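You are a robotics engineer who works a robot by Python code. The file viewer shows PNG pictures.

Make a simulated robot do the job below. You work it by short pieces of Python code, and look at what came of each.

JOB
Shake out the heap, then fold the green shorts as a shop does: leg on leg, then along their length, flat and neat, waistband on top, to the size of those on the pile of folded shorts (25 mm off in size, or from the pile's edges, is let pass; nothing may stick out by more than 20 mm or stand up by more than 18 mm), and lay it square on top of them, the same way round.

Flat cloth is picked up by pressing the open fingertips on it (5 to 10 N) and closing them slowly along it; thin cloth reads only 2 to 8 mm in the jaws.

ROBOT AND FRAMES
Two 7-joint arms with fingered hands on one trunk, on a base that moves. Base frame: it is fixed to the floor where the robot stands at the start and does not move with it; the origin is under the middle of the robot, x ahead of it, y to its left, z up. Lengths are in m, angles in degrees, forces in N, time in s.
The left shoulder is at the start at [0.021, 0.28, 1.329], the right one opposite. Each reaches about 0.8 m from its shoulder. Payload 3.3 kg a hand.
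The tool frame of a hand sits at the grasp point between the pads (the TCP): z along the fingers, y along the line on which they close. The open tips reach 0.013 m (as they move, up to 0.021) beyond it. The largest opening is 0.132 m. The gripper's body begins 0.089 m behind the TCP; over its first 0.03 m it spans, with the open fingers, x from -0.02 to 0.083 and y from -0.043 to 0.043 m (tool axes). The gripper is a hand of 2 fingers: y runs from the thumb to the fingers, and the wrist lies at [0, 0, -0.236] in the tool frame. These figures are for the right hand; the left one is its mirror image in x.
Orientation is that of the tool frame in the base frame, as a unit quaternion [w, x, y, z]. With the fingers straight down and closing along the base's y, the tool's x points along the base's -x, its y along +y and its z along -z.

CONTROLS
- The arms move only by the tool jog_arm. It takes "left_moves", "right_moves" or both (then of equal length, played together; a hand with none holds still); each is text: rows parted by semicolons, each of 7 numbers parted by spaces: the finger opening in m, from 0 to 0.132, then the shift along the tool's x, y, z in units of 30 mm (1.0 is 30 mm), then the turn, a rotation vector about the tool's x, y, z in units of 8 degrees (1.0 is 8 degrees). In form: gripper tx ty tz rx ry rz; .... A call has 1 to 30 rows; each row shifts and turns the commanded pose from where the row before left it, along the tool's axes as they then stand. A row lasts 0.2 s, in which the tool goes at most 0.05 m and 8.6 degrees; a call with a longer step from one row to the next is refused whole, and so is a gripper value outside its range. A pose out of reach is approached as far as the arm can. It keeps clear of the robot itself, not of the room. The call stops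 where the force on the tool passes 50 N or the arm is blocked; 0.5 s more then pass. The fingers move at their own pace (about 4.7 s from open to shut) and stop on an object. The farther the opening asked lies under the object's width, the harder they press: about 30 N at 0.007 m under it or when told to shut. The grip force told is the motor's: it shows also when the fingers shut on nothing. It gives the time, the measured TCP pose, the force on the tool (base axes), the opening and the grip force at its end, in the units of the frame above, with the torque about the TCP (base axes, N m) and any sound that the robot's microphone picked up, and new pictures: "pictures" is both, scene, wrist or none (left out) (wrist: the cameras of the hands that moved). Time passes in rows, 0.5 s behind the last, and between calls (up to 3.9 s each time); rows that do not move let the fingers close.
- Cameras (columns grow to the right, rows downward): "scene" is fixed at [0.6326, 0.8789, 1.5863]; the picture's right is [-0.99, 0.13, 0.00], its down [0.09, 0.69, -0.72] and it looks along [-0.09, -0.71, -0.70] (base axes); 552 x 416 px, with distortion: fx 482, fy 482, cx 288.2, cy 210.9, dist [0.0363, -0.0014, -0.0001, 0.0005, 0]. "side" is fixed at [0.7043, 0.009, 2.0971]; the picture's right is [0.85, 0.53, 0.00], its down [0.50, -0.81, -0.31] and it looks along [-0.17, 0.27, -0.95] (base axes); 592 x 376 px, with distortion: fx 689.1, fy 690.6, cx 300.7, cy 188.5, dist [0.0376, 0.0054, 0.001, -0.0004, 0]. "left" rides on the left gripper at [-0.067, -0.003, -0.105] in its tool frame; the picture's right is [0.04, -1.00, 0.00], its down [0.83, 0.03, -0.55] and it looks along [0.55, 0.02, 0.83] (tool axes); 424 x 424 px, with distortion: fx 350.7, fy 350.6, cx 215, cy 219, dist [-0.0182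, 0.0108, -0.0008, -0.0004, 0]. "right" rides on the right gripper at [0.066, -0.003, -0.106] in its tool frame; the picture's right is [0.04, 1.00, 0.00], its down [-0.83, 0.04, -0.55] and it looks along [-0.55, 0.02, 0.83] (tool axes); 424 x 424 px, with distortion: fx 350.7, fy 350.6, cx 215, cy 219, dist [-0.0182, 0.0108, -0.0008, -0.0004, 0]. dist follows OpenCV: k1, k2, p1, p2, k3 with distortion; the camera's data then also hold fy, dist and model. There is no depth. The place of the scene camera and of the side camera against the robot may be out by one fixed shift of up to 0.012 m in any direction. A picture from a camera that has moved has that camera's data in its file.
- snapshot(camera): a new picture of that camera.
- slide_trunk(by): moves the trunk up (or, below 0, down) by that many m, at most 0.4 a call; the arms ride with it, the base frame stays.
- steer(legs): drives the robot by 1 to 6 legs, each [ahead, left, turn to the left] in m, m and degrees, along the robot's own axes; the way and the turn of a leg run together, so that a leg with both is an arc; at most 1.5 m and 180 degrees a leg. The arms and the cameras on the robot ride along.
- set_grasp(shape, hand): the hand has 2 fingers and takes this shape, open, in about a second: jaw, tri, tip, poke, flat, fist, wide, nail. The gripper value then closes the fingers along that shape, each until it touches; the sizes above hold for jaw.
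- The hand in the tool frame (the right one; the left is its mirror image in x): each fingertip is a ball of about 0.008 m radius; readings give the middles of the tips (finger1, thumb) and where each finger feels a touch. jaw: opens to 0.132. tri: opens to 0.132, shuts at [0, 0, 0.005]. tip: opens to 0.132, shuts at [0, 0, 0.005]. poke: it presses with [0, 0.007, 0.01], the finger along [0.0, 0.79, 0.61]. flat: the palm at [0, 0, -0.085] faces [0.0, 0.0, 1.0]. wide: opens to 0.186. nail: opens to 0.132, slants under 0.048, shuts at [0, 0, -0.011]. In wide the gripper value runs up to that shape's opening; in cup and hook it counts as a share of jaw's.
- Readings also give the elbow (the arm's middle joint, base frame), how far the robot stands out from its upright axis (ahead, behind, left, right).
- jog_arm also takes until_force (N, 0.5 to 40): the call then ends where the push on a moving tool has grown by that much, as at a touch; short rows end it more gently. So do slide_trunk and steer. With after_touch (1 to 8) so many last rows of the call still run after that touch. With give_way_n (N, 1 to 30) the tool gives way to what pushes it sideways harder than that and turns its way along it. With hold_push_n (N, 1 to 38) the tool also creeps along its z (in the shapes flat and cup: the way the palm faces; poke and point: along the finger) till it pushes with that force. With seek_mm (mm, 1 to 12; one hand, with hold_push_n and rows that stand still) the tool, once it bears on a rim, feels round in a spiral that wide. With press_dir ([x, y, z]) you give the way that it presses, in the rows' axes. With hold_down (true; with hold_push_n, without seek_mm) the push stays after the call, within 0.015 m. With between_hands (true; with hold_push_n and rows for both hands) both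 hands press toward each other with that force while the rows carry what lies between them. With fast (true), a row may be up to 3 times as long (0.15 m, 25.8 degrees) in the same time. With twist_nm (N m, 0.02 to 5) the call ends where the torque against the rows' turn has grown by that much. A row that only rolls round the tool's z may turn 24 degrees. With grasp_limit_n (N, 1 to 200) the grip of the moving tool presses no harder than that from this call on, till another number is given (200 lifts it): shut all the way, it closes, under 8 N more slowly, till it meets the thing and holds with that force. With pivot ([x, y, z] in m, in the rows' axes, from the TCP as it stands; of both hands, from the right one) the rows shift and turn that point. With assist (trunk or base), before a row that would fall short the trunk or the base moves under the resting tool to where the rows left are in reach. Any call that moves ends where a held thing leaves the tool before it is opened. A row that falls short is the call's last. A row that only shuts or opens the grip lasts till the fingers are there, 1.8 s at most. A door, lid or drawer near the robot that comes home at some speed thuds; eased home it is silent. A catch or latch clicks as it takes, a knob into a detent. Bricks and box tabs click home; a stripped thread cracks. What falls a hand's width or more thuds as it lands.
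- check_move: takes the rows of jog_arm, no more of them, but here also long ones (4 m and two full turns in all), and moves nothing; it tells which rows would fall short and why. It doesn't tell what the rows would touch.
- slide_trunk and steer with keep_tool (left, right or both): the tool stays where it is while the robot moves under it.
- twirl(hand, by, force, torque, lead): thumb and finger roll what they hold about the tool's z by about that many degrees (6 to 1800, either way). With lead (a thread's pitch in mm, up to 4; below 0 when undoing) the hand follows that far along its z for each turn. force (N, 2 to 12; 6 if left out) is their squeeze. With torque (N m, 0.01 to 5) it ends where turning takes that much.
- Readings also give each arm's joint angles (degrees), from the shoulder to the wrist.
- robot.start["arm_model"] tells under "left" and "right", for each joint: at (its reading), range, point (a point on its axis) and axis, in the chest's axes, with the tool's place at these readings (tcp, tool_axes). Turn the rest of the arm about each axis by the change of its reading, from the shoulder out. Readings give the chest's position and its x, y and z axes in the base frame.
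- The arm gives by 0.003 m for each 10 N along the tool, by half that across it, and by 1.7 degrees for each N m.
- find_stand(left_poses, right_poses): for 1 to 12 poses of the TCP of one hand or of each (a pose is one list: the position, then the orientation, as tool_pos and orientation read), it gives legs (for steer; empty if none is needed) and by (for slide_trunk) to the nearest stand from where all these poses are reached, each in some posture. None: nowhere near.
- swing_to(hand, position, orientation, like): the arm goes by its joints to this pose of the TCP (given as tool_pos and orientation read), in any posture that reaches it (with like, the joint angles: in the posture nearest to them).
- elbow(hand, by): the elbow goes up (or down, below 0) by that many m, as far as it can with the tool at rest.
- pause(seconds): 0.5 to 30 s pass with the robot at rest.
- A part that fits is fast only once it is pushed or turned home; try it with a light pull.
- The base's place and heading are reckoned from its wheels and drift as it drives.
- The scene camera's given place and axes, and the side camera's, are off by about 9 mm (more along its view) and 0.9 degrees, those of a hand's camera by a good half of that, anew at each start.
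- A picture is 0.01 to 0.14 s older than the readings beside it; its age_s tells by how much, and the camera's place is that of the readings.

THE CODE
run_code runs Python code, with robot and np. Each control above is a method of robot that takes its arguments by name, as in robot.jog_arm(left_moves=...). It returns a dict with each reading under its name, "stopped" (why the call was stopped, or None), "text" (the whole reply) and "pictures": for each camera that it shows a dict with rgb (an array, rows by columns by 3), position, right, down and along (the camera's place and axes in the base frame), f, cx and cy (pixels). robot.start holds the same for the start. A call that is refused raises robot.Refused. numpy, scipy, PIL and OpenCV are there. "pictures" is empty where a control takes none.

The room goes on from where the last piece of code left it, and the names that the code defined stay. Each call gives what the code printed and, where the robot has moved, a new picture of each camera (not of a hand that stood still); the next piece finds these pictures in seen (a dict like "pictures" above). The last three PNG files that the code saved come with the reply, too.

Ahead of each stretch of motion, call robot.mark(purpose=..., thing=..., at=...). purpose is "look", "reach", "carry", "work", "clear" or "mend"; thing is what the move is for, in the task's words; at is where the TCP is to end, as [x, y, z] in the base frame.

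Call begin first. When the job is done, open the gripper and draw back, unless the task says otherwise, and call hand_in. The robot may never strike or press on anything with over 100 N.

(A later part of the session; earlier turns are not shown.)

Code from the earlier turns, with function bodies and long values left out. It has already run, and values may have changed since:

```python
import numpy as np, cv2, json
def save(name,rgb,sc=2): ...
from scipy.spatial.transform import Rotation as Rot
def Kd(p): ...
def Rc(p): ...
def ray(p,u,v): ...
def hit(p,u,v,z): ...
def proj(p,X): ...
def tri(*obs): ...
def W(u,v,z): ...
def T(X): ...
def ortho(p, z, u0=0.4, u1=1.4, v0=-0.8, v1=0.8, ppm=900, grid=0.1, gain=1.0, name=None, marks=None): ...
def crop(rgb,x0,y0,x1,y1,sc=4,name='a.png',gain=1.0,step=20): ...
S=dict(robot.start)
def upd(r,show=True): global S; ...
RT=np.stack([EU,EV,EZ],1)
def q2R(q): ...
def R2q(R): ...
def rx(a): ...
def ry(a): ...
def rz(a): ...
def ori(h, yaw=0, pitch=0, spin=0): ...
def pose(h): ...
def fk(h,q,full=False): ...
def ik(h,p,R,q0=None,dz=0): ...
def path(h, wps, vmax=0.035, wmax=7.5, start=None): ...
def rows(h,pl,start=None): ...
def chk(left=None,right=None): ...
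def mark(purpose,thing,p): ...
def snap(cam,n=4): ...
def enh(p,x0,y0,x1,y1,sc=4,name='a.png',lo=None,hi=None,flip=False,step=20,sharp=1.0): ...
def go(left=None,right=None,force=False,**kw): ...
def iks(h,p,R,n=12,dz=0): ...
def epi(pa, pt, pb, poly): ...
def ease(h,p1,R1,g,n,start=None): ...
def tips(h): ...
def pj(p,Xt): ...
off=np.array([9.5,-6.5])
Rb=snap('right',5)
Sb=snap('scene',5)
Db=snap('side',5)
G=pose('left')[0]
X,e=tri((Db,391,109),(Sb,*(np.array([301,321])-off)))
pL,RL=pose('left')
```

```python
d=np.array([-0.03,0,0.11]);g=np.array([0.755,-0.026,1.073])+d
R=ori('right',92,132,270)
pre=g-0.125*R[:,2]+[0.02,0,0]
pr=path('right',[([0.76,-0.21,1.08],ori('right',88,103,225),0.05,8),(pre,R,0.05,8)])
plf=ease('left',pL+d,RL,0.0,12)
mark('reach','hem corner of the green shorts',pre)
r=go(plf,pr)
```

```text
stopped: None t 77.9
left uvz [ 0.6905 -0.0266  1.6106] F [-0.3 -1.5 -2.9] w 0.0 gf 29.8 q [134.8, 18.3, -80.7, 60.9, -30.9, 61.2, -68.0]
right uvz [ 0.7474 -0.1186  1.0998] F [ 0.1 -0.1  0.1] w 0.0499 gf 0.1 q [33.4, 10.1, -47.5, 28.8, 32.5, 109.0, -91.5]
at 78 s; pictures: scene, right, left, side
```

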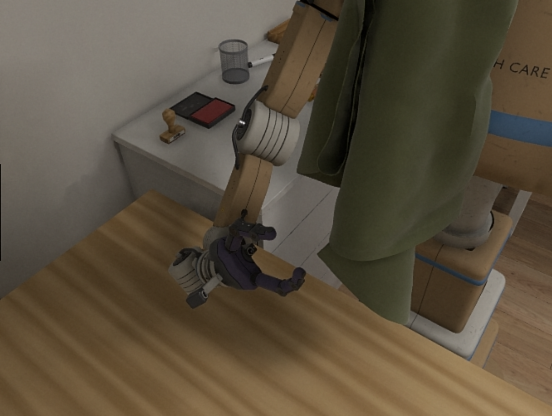

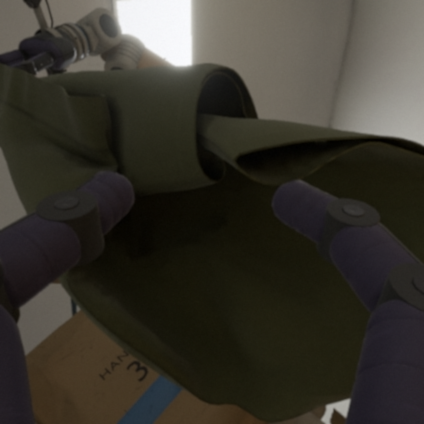

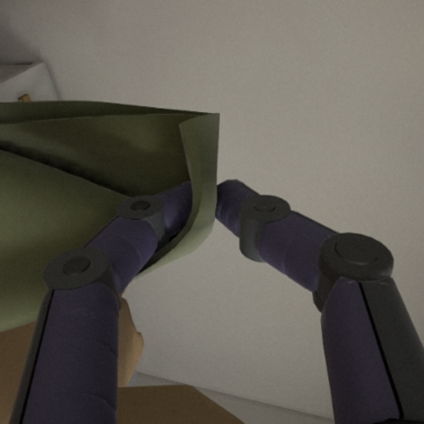

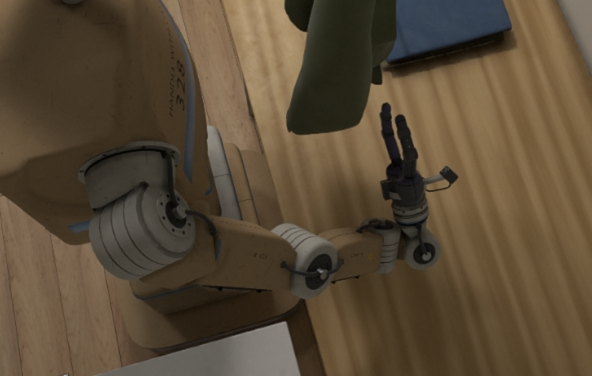

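```python
Rb=snap('right',5);Sb=snap('scene',5);Db=snap('side',5)
print(pj(Rb,[g,np.array([0.737,-0.023,1.05])+d,np.array([0.797,-0.033,1.067])+d]).round(0))
enh(Rb,0,0,424,424,2.4,'a.png',5,110)
enh(Sb,200,60,490,380,3,'b.png',10,115)
enh(Db,280,0,480,200,5,'c.png',5,80,step=10)
```

```text
[[215. 137.]
 [242. 170.]
 [216.  75.]]
at 78 s; pictures: a.png, b.png, c.png
```

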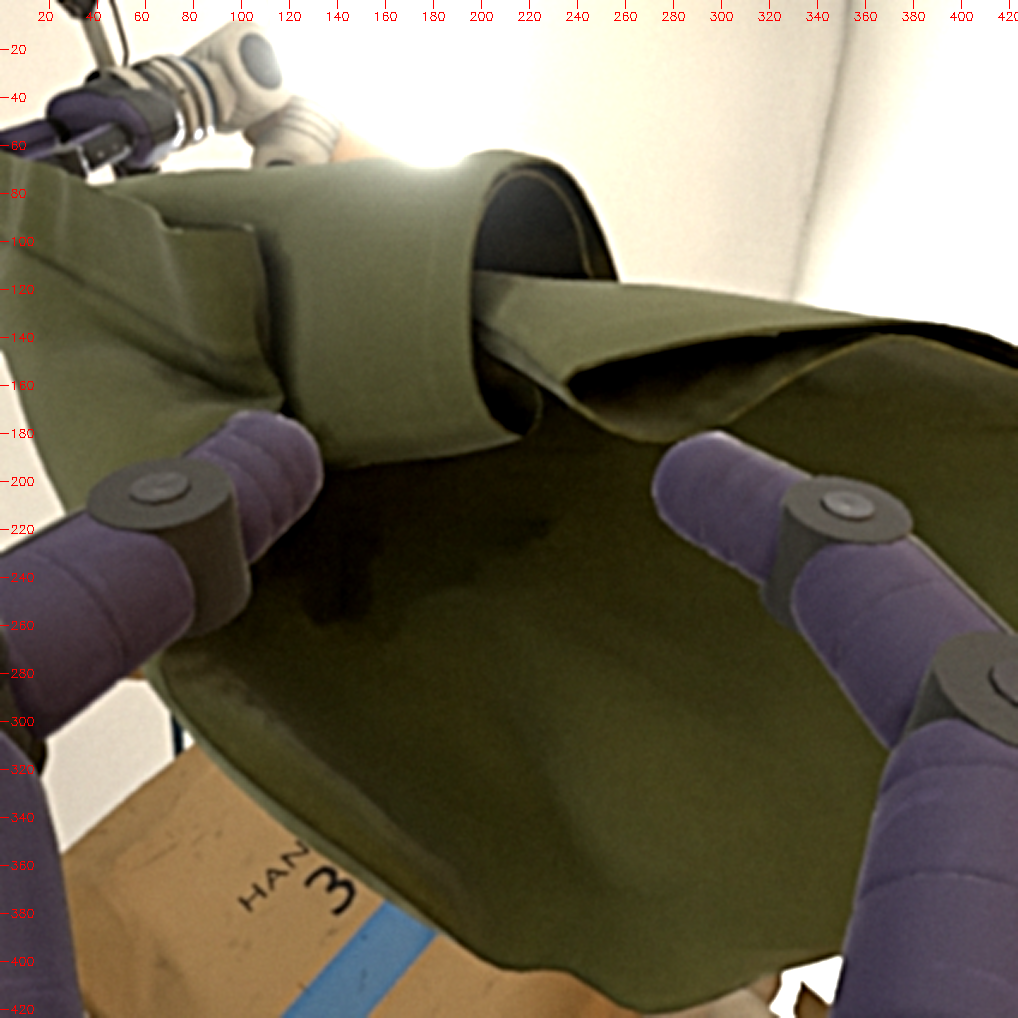

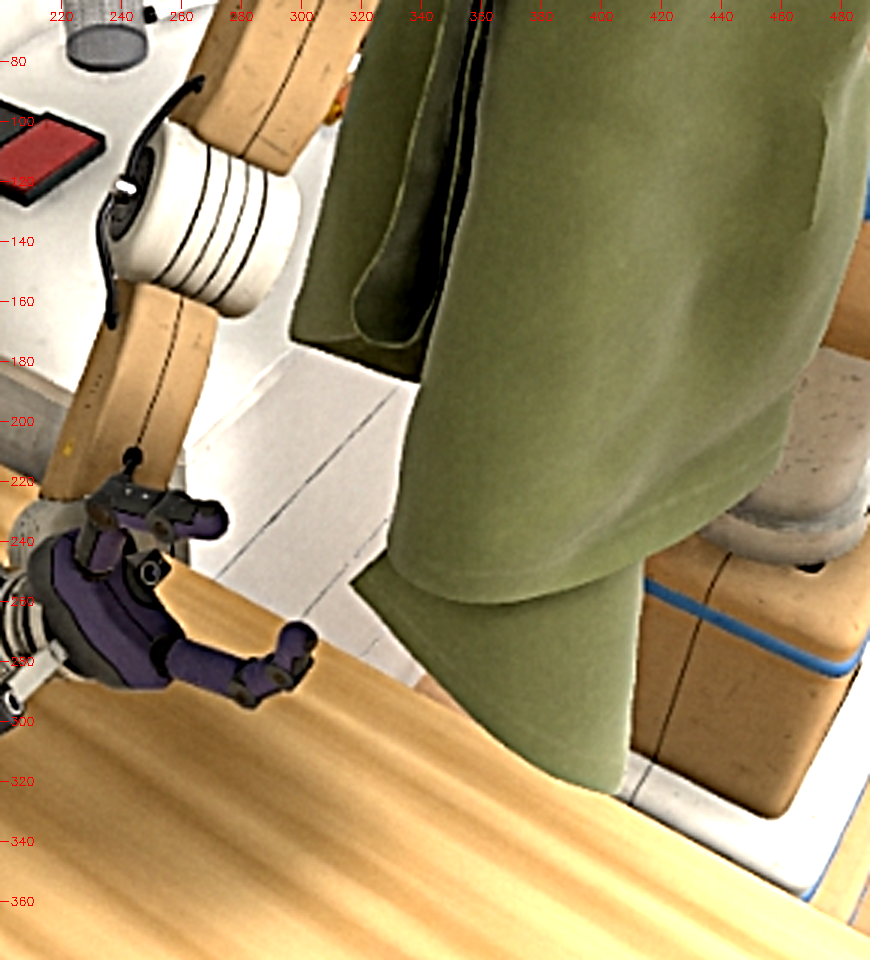

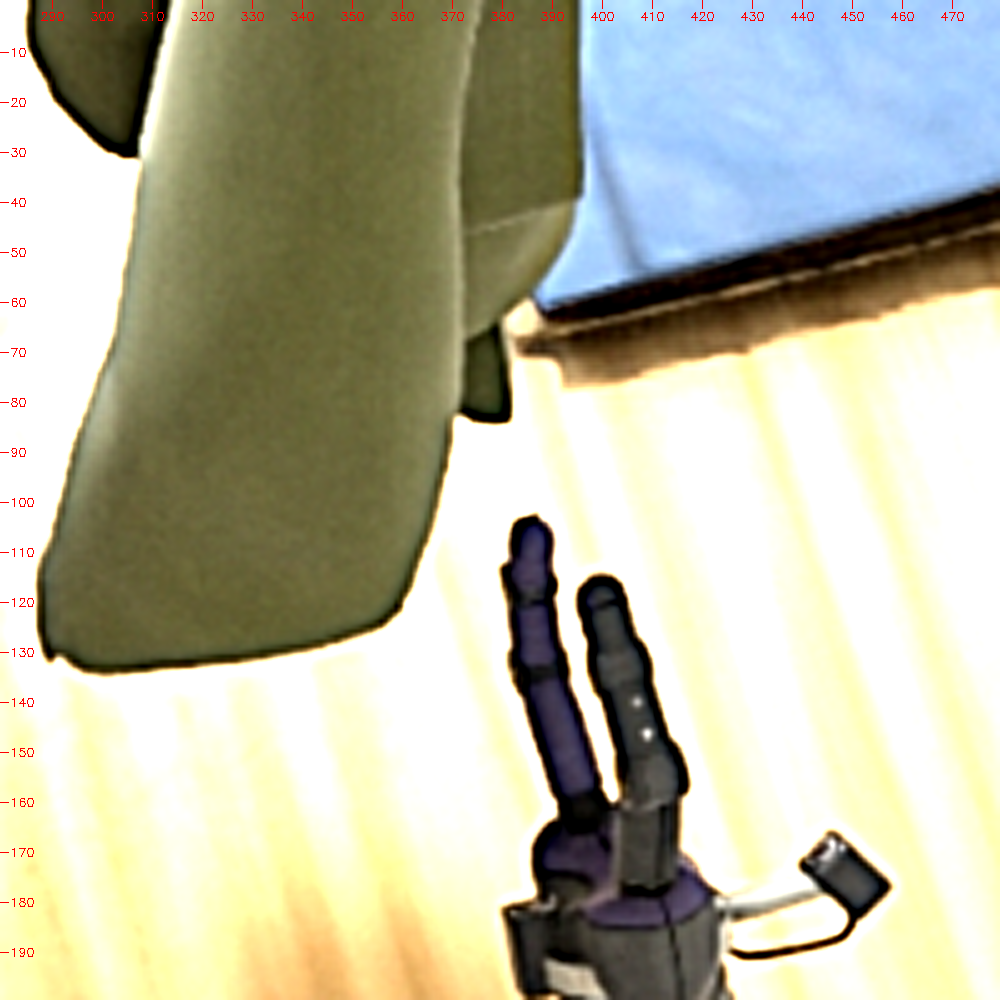

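```python
def camfrom(ref,h,pnew,Rnew,shift=(0,0,0)):
    # camera of hand h at another tool pose (ref is a picture taken at the present pose)
    p,R=pose(h);c=R.T@(T(ref['position'])-p);A=R.T@RT.T@Rc(ref).T
    q=dict(ref);q['position']=RT@(np.array(pnew)+Rnew@c+np.array(shift));M=RT@Rnew@A
    q['right'],q['down'],q['along']=M[:,0],M[:,1],M[:,2];return q
dd=np.array([0.6905,-0.0266,1.6106])-np.array([0.7205,-0.0287,1.5])
Ro=camfrom(Rb,'right',[0.764,-0.2704,1.0596],ori('right',82,72,180),dd)
offS=np.array([7,-6])
for nm,obs in dict(H1=[(Rb,218,182),(Ro,274,146)],tip=[(Rb,235,157),(Ro,255,88)],tip_s=[(Rb,235,157),(Sb,*(np.array([317,254])-offS))],tip_d=[(Rb,235,157),(Db,381,84)],W2=[(Rb,106,94),(Ro,227,246)],stitch=[(Rb,116,168),(Ro,268,241)]).items():
    X,e=tri(*obs);print(nm,T(X).round(3),e,'scene',(proj(Sb,X)+offS).round(0),'side',proj(Db,X).round(0))
for pt in [(209,177),(203,168),(198,155),(196,130),(197,100),(203,82)]:
    print(pt,epi(Rb,pt,Ro,[(280,145),(274,146),(260,146.5),(240,152),(212,162),(208,163)]))
for pt in [(220,150),(205,138)]:
    print('ridge',pt,epi(Rb,pt,Ro,[(255,88),(257,100),(258,146),(258,170)]))
print(tips('right'),pj(Sb,tips('right')),pj(Db,tips('right')))
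enh(Rb,150,50,330,230,5.5,'a.png',5,75,step=10)
```

```text
H1 [ 0.707 -0.048  1.16 ] [0.0005, 0.0005] scene [[349. 226.]] side [[361.  66.]]
tip [ 0.737 -0.078  1.118] [0.0116, 0.0116] scene [[314. 253.]] side [[383.  91.]]
tip_s [ 0.743 -0.07   1.129] [0.0012, 0.0012] scene [[317. 253.]] side [[386.  83.]]
tip_d [ 0.738 -0.069  1.13 ] [0.0034, 0.0034] scene [[319. 250.]] side [[383.  83.]]
W2 [ 0.745 -0.058  1.259] [0.0002, 0.0002] scene [[329. 178.]] side [[396.  32.]]
stitch [ 0.702 -0.072  1.243] [0.005, 0.005] scene [[339. 164.]] side [[368.  53.]]
(209, 177) (array([ 0.715 , -0.0573,  1.1594]), array([265.4, 146.3]), np.float64(0.0))
(203, 168) (array([ 0.7222, -0.0616,  1.1604]), array([257.4, 147.2]), np.float64(0.0001))
(198, 155) (array([ 0.7303, -0.0631,  1.1629]), array([248.2, 149.7]), np.float64(0.0))
(196, 130) (array([ 0.743 , -0.0596,  1.1677]), array([234.3, 154.1]), np.float64(0.0))
(197, 100) (array([ 0.7571, -0.0521,  1.174 ]), array([219.9, 159.2]), np.float64(0.0001))
(203, 82) (array([ 0.7649, -0.0433,  1.1777]), array([212.7, 161.7]), np.float64(0.0))
ridge (220, 150) (array([ 0.7211, -0.0334,  1.1717]), array([258. , 157.1]), np.float64(0.0))
ridge (205, 138) (array([ 0.7221, -0.0307,  1.1863]), array([258., 170.]), np.float64(0.0025))
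[array([ 0.74635839, -0.09223961,  1.07874206]), array([ 0.74796883, -0.13781116,  1.128113  ])] [[293.25283131 277.89429042]
 [263.78902391 238.68577457]] [[388.27337187 108.44074701]
 [402.21332005 120.72250425]]
at 78 s; pictures: a.png
```

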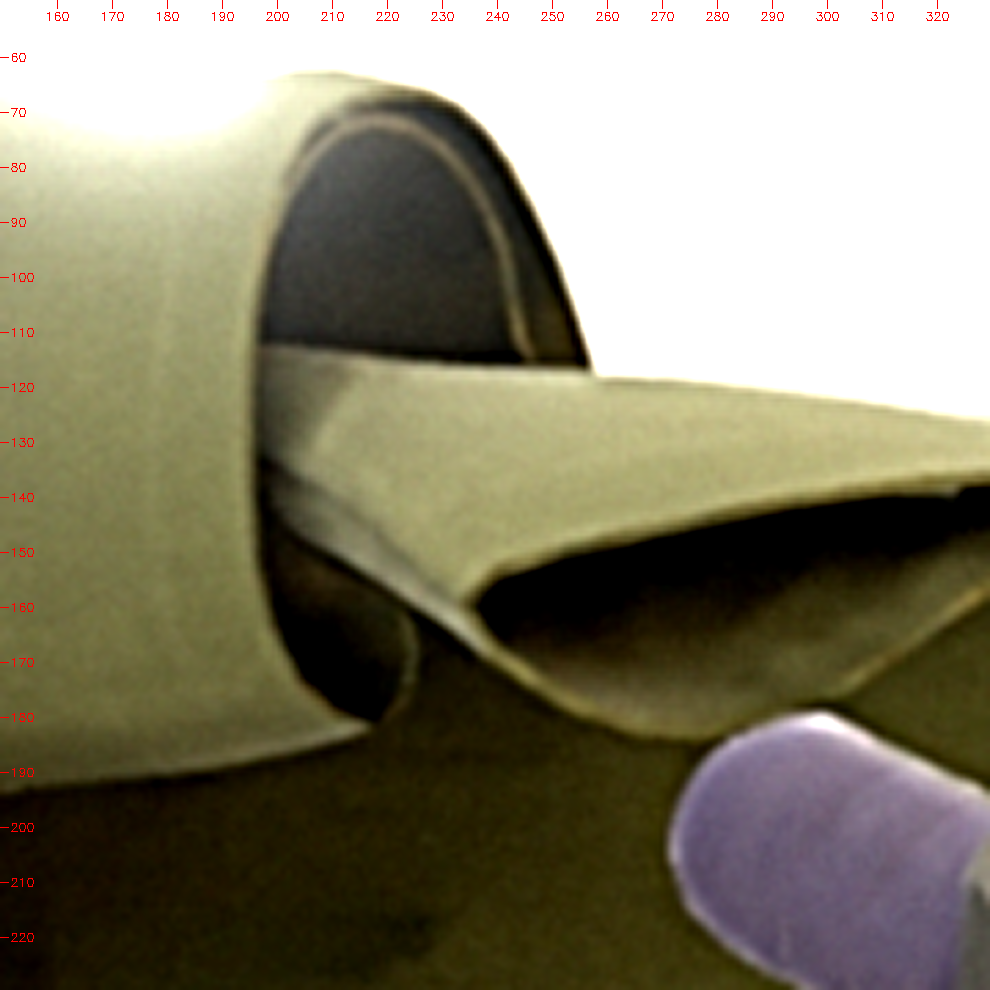

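```python
RgR=ori('right',88,134,270)
gR=np.array([0.715,-0.063,1.181])
p=gR+np.array([-0.002,-0.035,-0.032])
mark('reach','hem corner of the green shorts',p)
r=go(None,ease('right',p,RgR,0.035,6))
Rc2=snap('right',4);Sb=snap('scene',4)
print(tips('right'))
print(pj(Rc2,[gR,[0.707,-0.048,1.16],[0.716,-0.043,1.166]]).round(0))
enh(Rc2,60,0,380,300,3.2,'a.png',5,75,step=20)
enh(Sb,250,130,430,330,5,'b.png',10,115)
```

```text
stopped: None t 79.8
left uvz [ 0.6906 -0.0267  1.6105] F [-0.2 -1.4 -2.8] w 0.0 gf 29.9 q [134.8, 18.1, -80.8, 60.6, -30.8, 61.4, -68.0]
right uvz [ 0.7121 -0.0988  1.1493] F [0.  0.1 0.2] w 0.0347 gf 0.0 q [26.8, 24.3, -65.0, 65.5, 52.6, 80.0, -86.9]
[array([ 0.71272922, -0.07782001,  1.13458614]), array([ 0.71196453, -0.11279577,  1.17101225])]
[[221. 154.]
 [274. 177.]
 [273. 153.]]
at 80 s; pictures: scene, right, side, a.png, b.png
```

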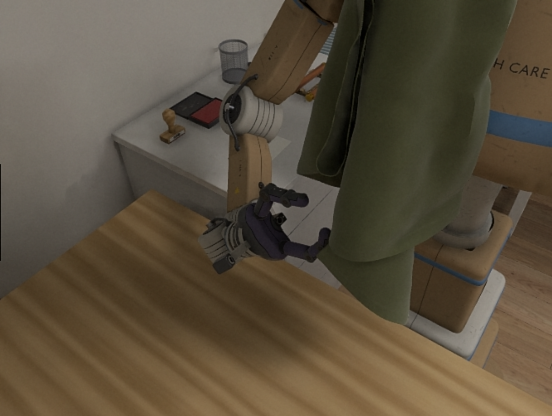

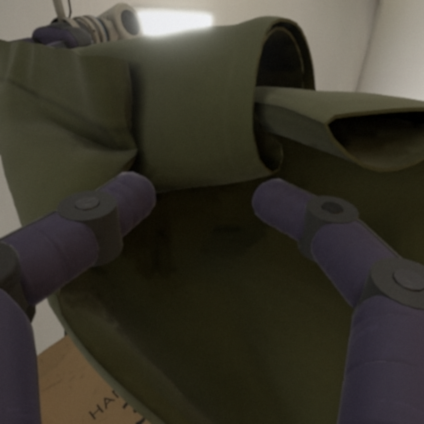

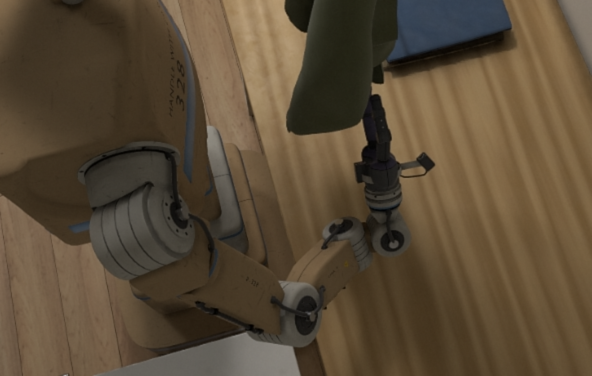

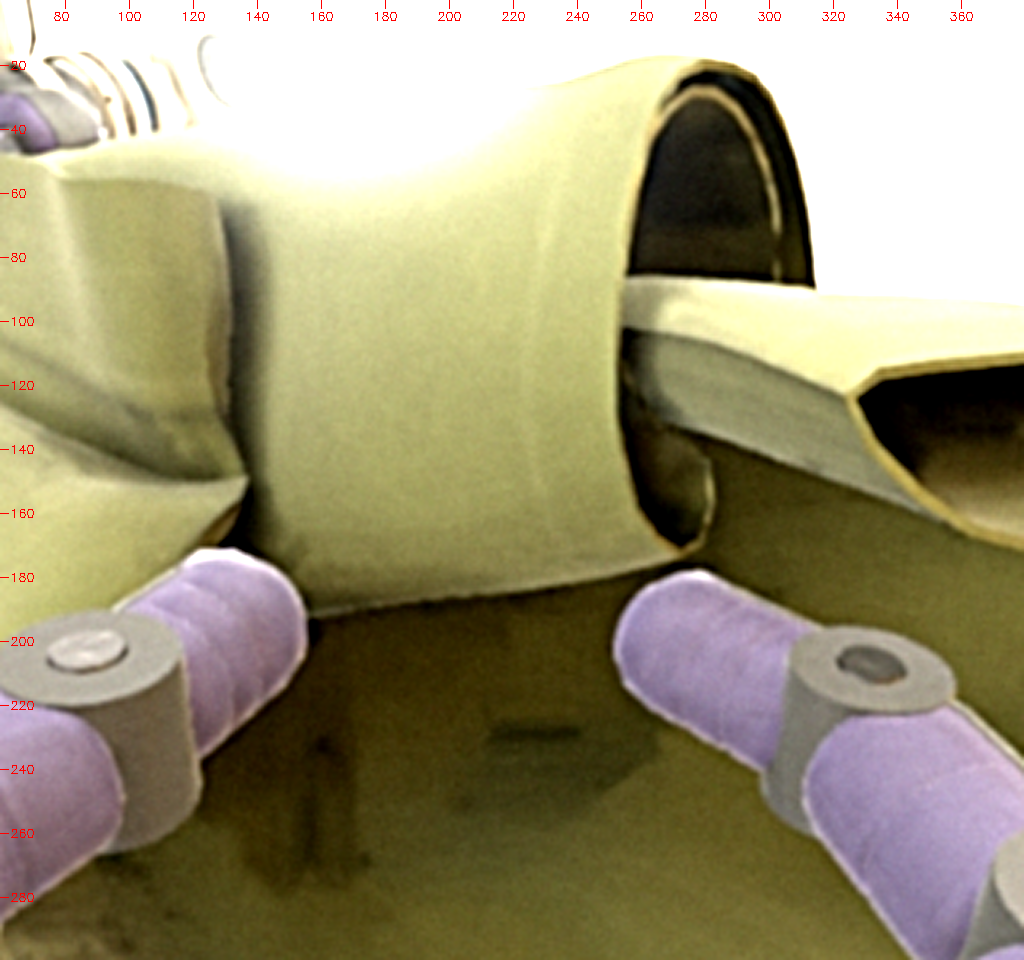

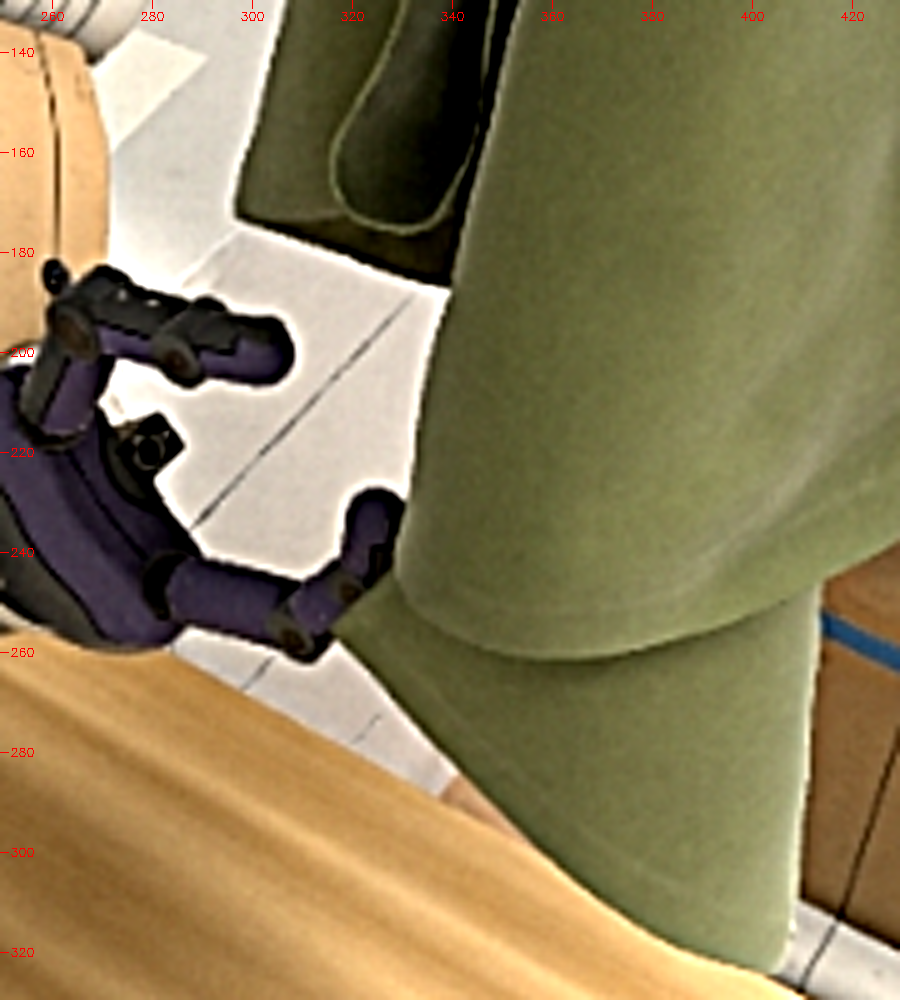

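```python
for nm,obs in dict(app=[(Rb,217,182),(Rc2,272,173)],true=[(Rb,223,162),(Rc2,281,144)],tip=[(Rb,235,159),(Rc2,325,122)],wall=[(Rb,203,168),(Rc2,259,159)]).items():
    X,e=tri(*obs);print(nm,T(X).round(4),e)
enh(Rc2,225,90,345,200,8,'a.png',3,55,step=10)
```

```text
app [ 0.7098 -0.0511  1.1588] [0.0006, 0.0006]
true [ 0.722  -0.0458  1.1594] [0.0012, 0.0012]
tip [ 0.7457 -0.0767  1.1261] [0.0011, 0.0011]
wall [ 0.7173 -0.0555  1.1653] [0.0012, 0.0012]
at 80 s; pictures: a.png
```

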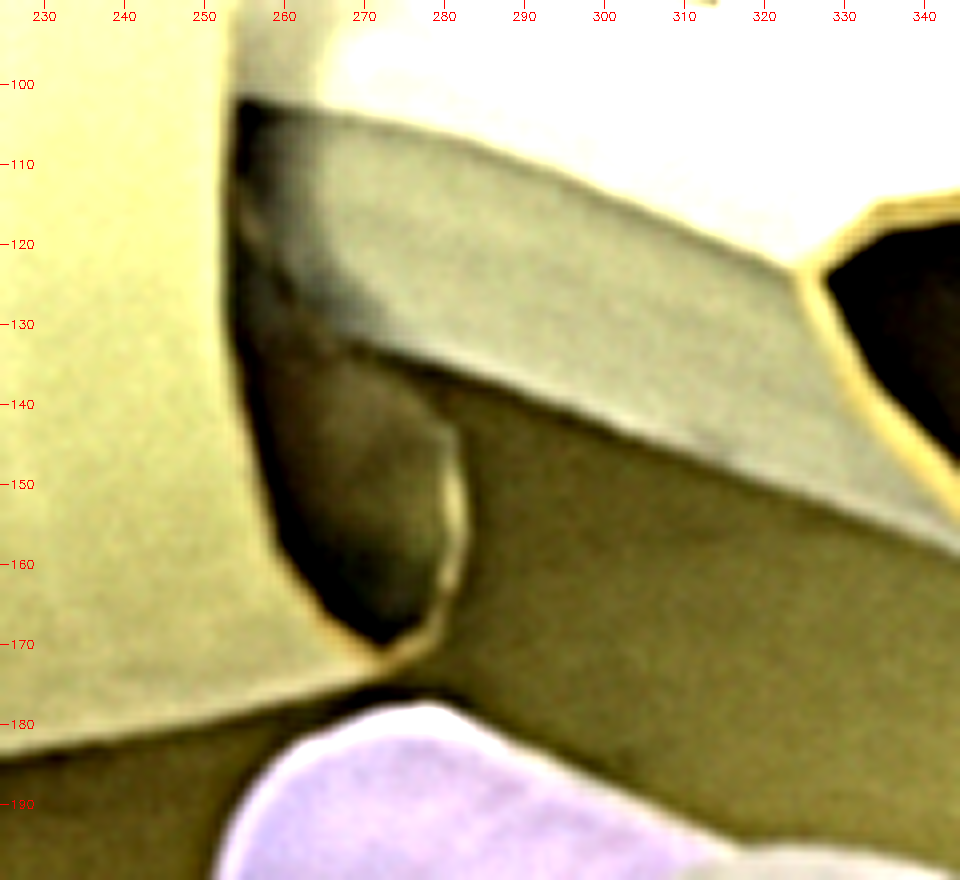

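```python
gR=np.array([0.707,-0.053,1.179])
mark('reach','hem corner of the green shorts',gR)
r=go(None,path('right',[([0.704,-0.06,1.152],RgR,0.035,4),(gR,RgR,0.035,3)]))
Rc3=snap('right',4);Sb=snap('scene',4)
print(tips('right'))
enh(Rc3,60,0,380,300,3.2,'a.png',3,65,step=20)
enh(Sb,250,130,430,330,5,'b.png',10,115)
```

```text
stopped: None t 82.2
left uvz [ 0.6906 -0.0266  1.6105] F [-0.3 -1.5 -2.7] w 0.0 gf 30.0 q [134.8, 18.1, -80.7, 60.7, -30.8, 61.4, -68.0]
right uvz [ 0.7076 -0.0526  1.1785] F [-0.2 -0.2  0.3] w 0.0347 gf 0.1 q [34.4, 25.6, -79.0, 74.2, 54.1, 66.7, -93.1]
[array([ 0.70814478, -0.03164305,  1.16367938]), array([ 0.70758155, -0.06643542,  1.20028435])]
at 83 s; pictures: scene, right, side, a.png, b.png
```

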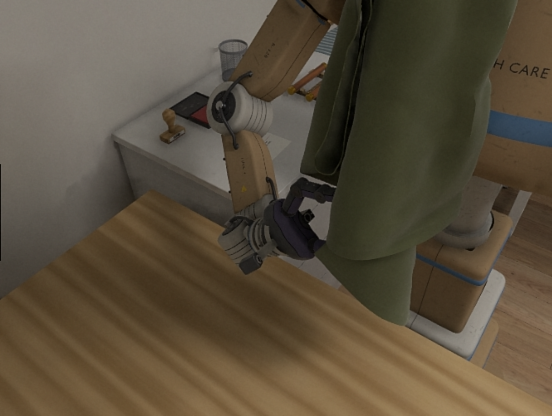

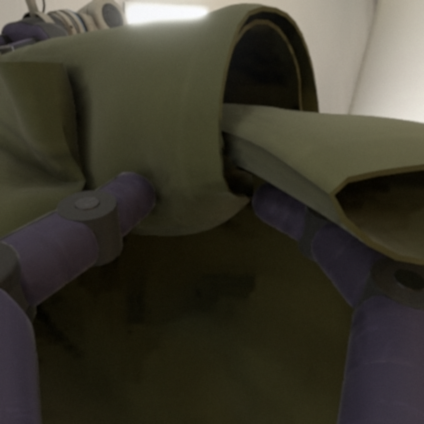

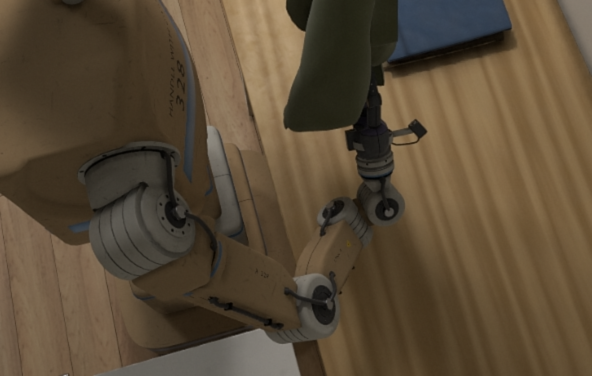

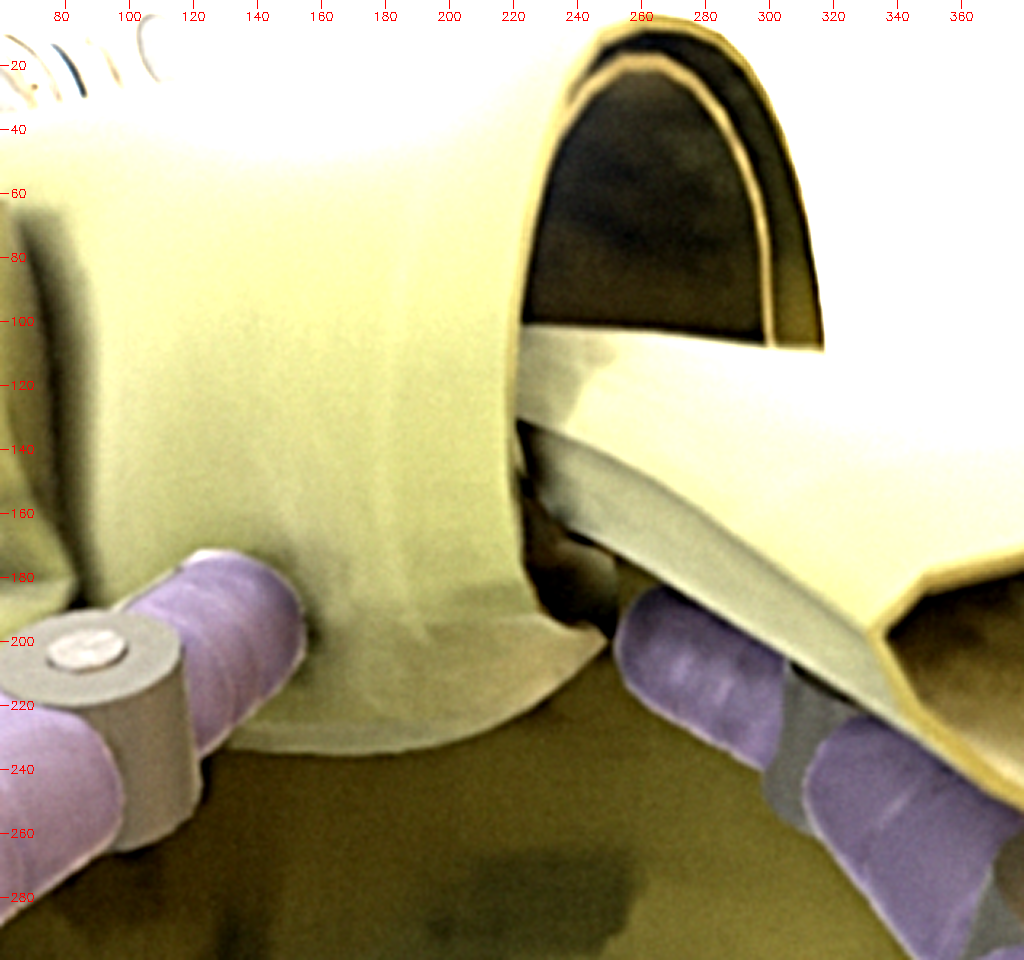

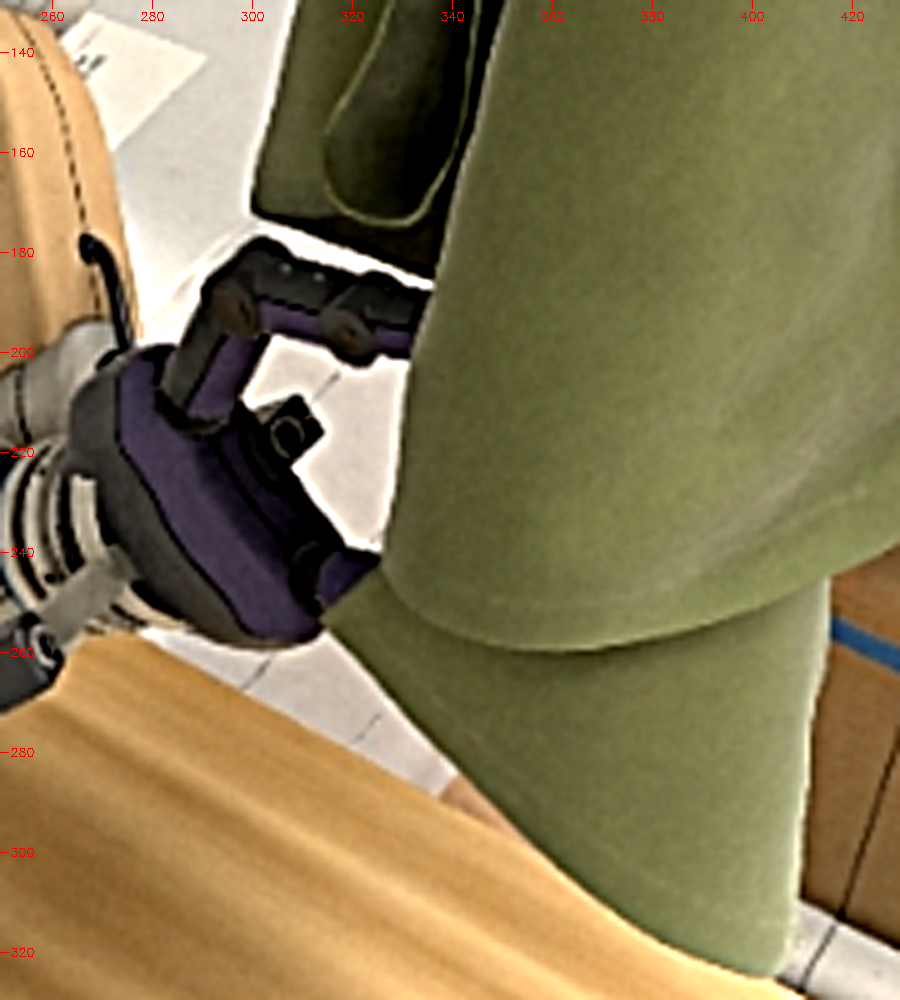

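```python
gR=np.array([0.709,-0.051,1.184])
mark('reach','hem corner of the green shorts',gR)
r=go(None,path('right',[(gR,RgR,0.03,2),(None,None,0.0,2)]))
Rc3=snap('right',4)
enh(Rc3,60,0,380,300,3.2,'a.png',3,65,step=20)
```

```text
stopped: None t 84.1
left uvz [ 0.6905 -0.0267  1.6105] F [-0.3 -1.3 -3.1] w 0.0 gf 30.3 q [134.8, 18.2, -80.7, 60.7, -30.8, 61.4, -68.0]
right uvz [ 0.7088 -0.0508  1.1845] F [-0.2 -0.1  0.6] w 0.013 gf 30.7 q [35.3, 26.3, -80.2, 75.9, 54.1, 64.6, -94.0]
at 85 s; pictures: scene, right, side, a.png
```

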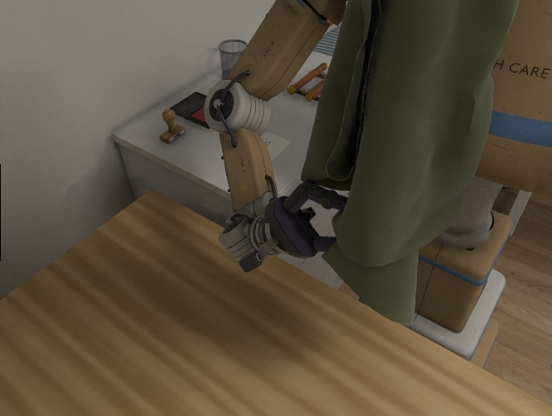

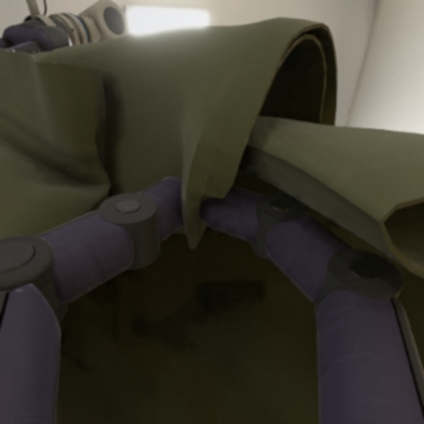

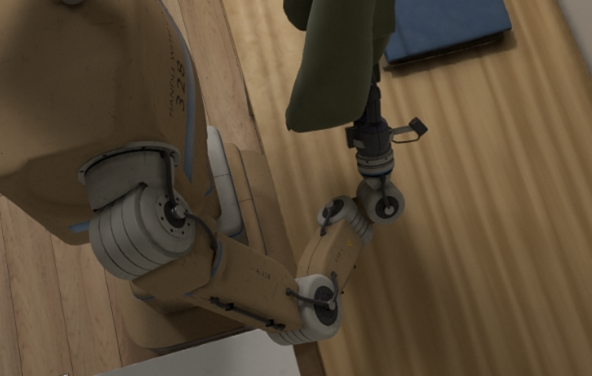

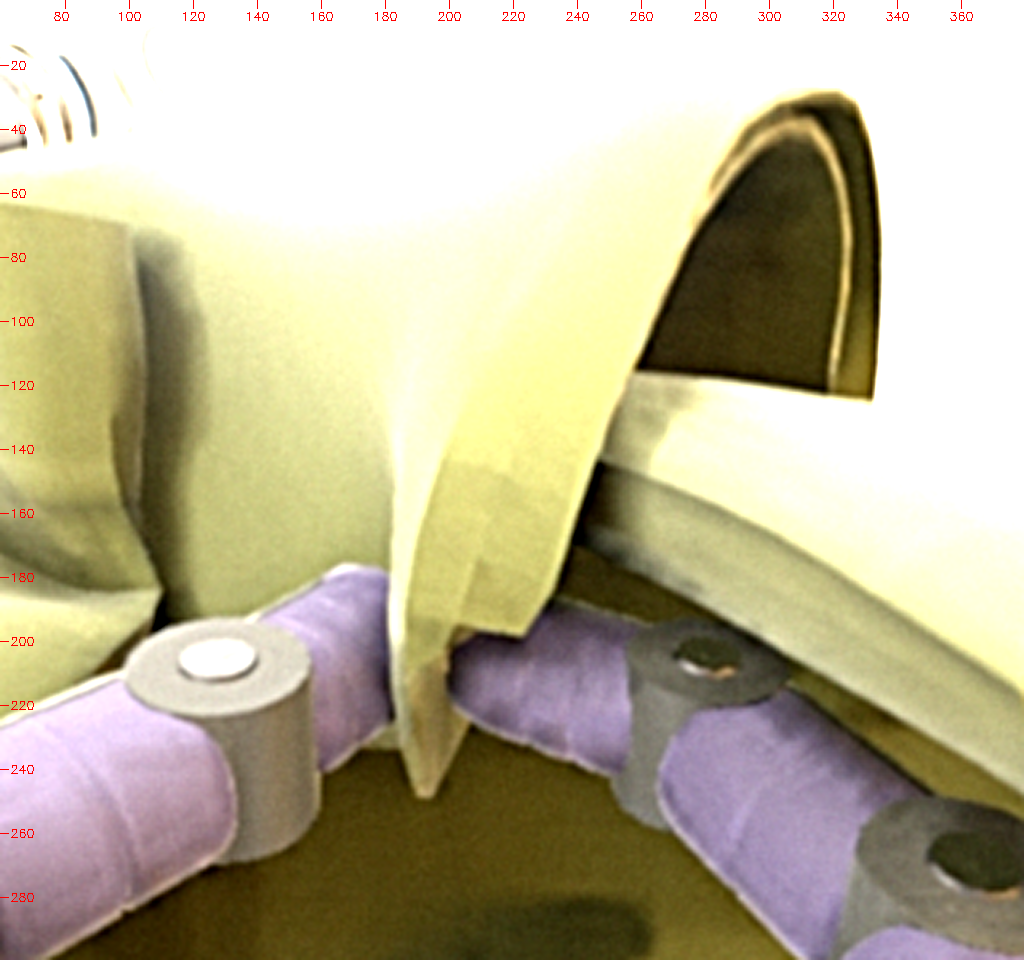

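```python
def spl(h,wps,start=None):
    # smooth path through waypoints (pos,R,grip,n rows)
    from scipy.interpolate import CubicSpline
    from scipy.spatial.transform import RotationSpline
    p,R=pose(h) if start is None else start[:2]
    ts=np.cumsum([0]+[w[3] for w in wps]);P=[p]+[np.array(w[0],float) for w in wps];Rs=[R]+[w[1] for w in wps]
    cs=CubicSpline(ts,P,bc_type='natural');rs=RotationSpline(ts,Rot.from_matrix(np.array(Rs)))
    out=[]
    for t in range(1,ts[-1]+1):
        k=np.searchsorted(ts,t)-1
        out.append((cs(t),rs(t).as_matrix(),wps[k][2]))
    return out
def maxstep(h,pl):
    p,R=pose(h);a=b=0
    for p1,R1,g in pl:
        a=max(a,np.linalg.norm(p1-p));b=max(b,np.degrees(np.linalg.norm(Rot.from_matrix(R.T@R1).as_rotvec())));p,R=p1,R1
    return round(a,3),round(b,1)
pr=spl('right',[([0.79,-0.09,1.205],ori('right',88,126,240),0.0,6),([0.83,-0.20,1.31],ori('right',85,108,200),0.0,8),([0.80,-0.29,1.50],ori('right',80,85,180),0.0,9)])
plf=spl('left',[([0.66,-0.02,1.595],ori('left',-95,74,85),0.0,6),([0.68,0.03,1.585],ori('left',-88,76,70),0.0,8),([0.75,0.08,1.50],ori('left',-78,80,55),0.0,9)])
print([round(float(np.linalg.norm(a[0]-b[0])),3) for a,b in zip(plf,pr)],maxstep('left',plf),maxstep('right',pr))
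chk(plf,pr)
```

```text
[0.424, 0.422, 0.42, 0.419, 0.418, 0.417, 0.415, 0.413, 0.411, 0.408, 0.404, 0.4, 0.395, 0.389, 0.382, 0.374, 0.367, 0.362, 0.358, 0.356, 0.358, 0.364, 0.373] (np.float64(0.015), np.float64(2.1)) (np.float64(0.025), np.float64(5.7))
every row is in reach
left fingertips at the last pose, as now bent (base frame): [[0.458, 0.607, 1.49], [0.454, 0.599, 1.502]]
right fingertips at the last pose, as now bent (base frame): [[0.75, 0.39, 1.501], [0.762, 0.4, 1.501]]
at 89 s; pictures: scene, side
```

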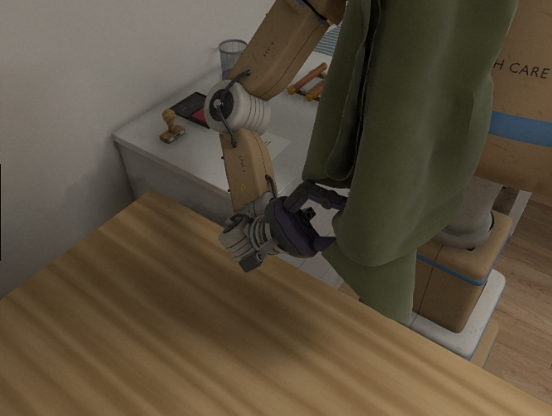

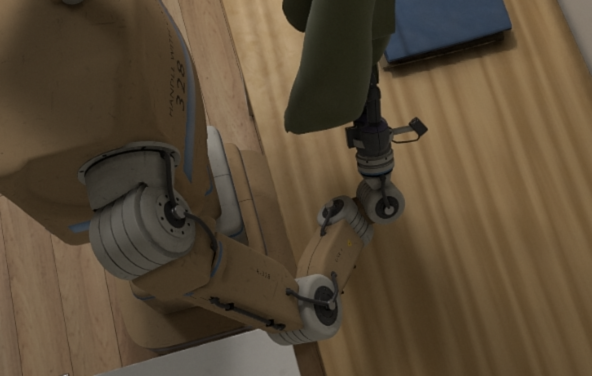

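```python
pr=spl('right',[([0.79,-0.09,1.218],ori('right',88,126,240),0.0,6),([0.83,-0.20,1.32],ori('right',85,108,200),0.0,8),([0.80,-0.29,1.50],ori('right',80,85,180),0.0,9)])
mark('work','spread the green shorts between the hands',pr[-1][0])
r=go(plf,pr)
```

```text
stopped: None t 93.8
left uvz [0.7498 0.0794 1.4992] F [-1.1 -2.8 -1. ] w 0.0 gf 30.1 q [124.3, 49.9, -87.3, 101.0, -20.3, 33.6, -100.1]
right uvz [ 0.7994 -0.2893  1.5018] F [-0.1  0.7 -1.6] w 0.013 gf 29.5 q [126.3, 57.6, -97.4, 60.0, -34.4, 79.8, -3.9]
at 94 s; pictures: scene, right, left, side
```

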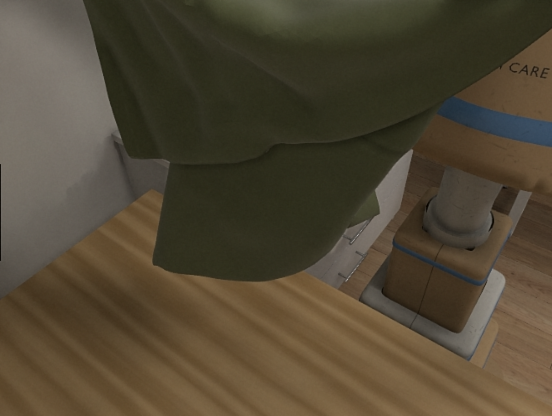

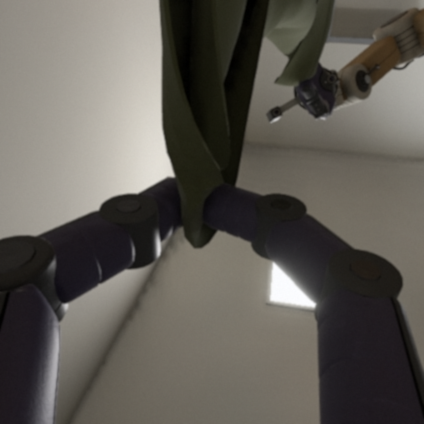

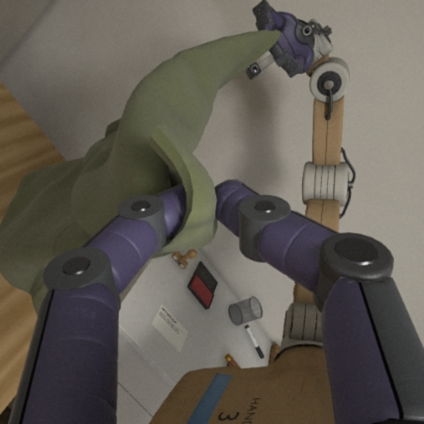

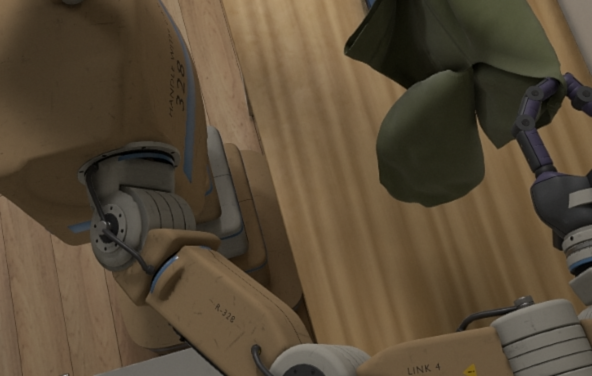

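```python
Rb=snap('right',4);Lb=snap('left',4);Db=snap('side',4)
enh(Rb,120,0,380,280,3.6,'a.png',5,90,flip=True)
enh(Lb,0,0,340,340,3,'b.png',10,140)
enh(Db,330,0,592,220,4,'c.png',5,85)
print(S['right_fingertips'],S['left_fingertips'])
```

```text
[[0.0006, 0.0044, 0.0007], [-0.0001, -0.0098, 0.0017]] [[-0.0001, 0.0115, 0.0062], [0.0003, -0.0044, 0.0044]]
at 99 s; pictures: a.png, b.png, c.png
```

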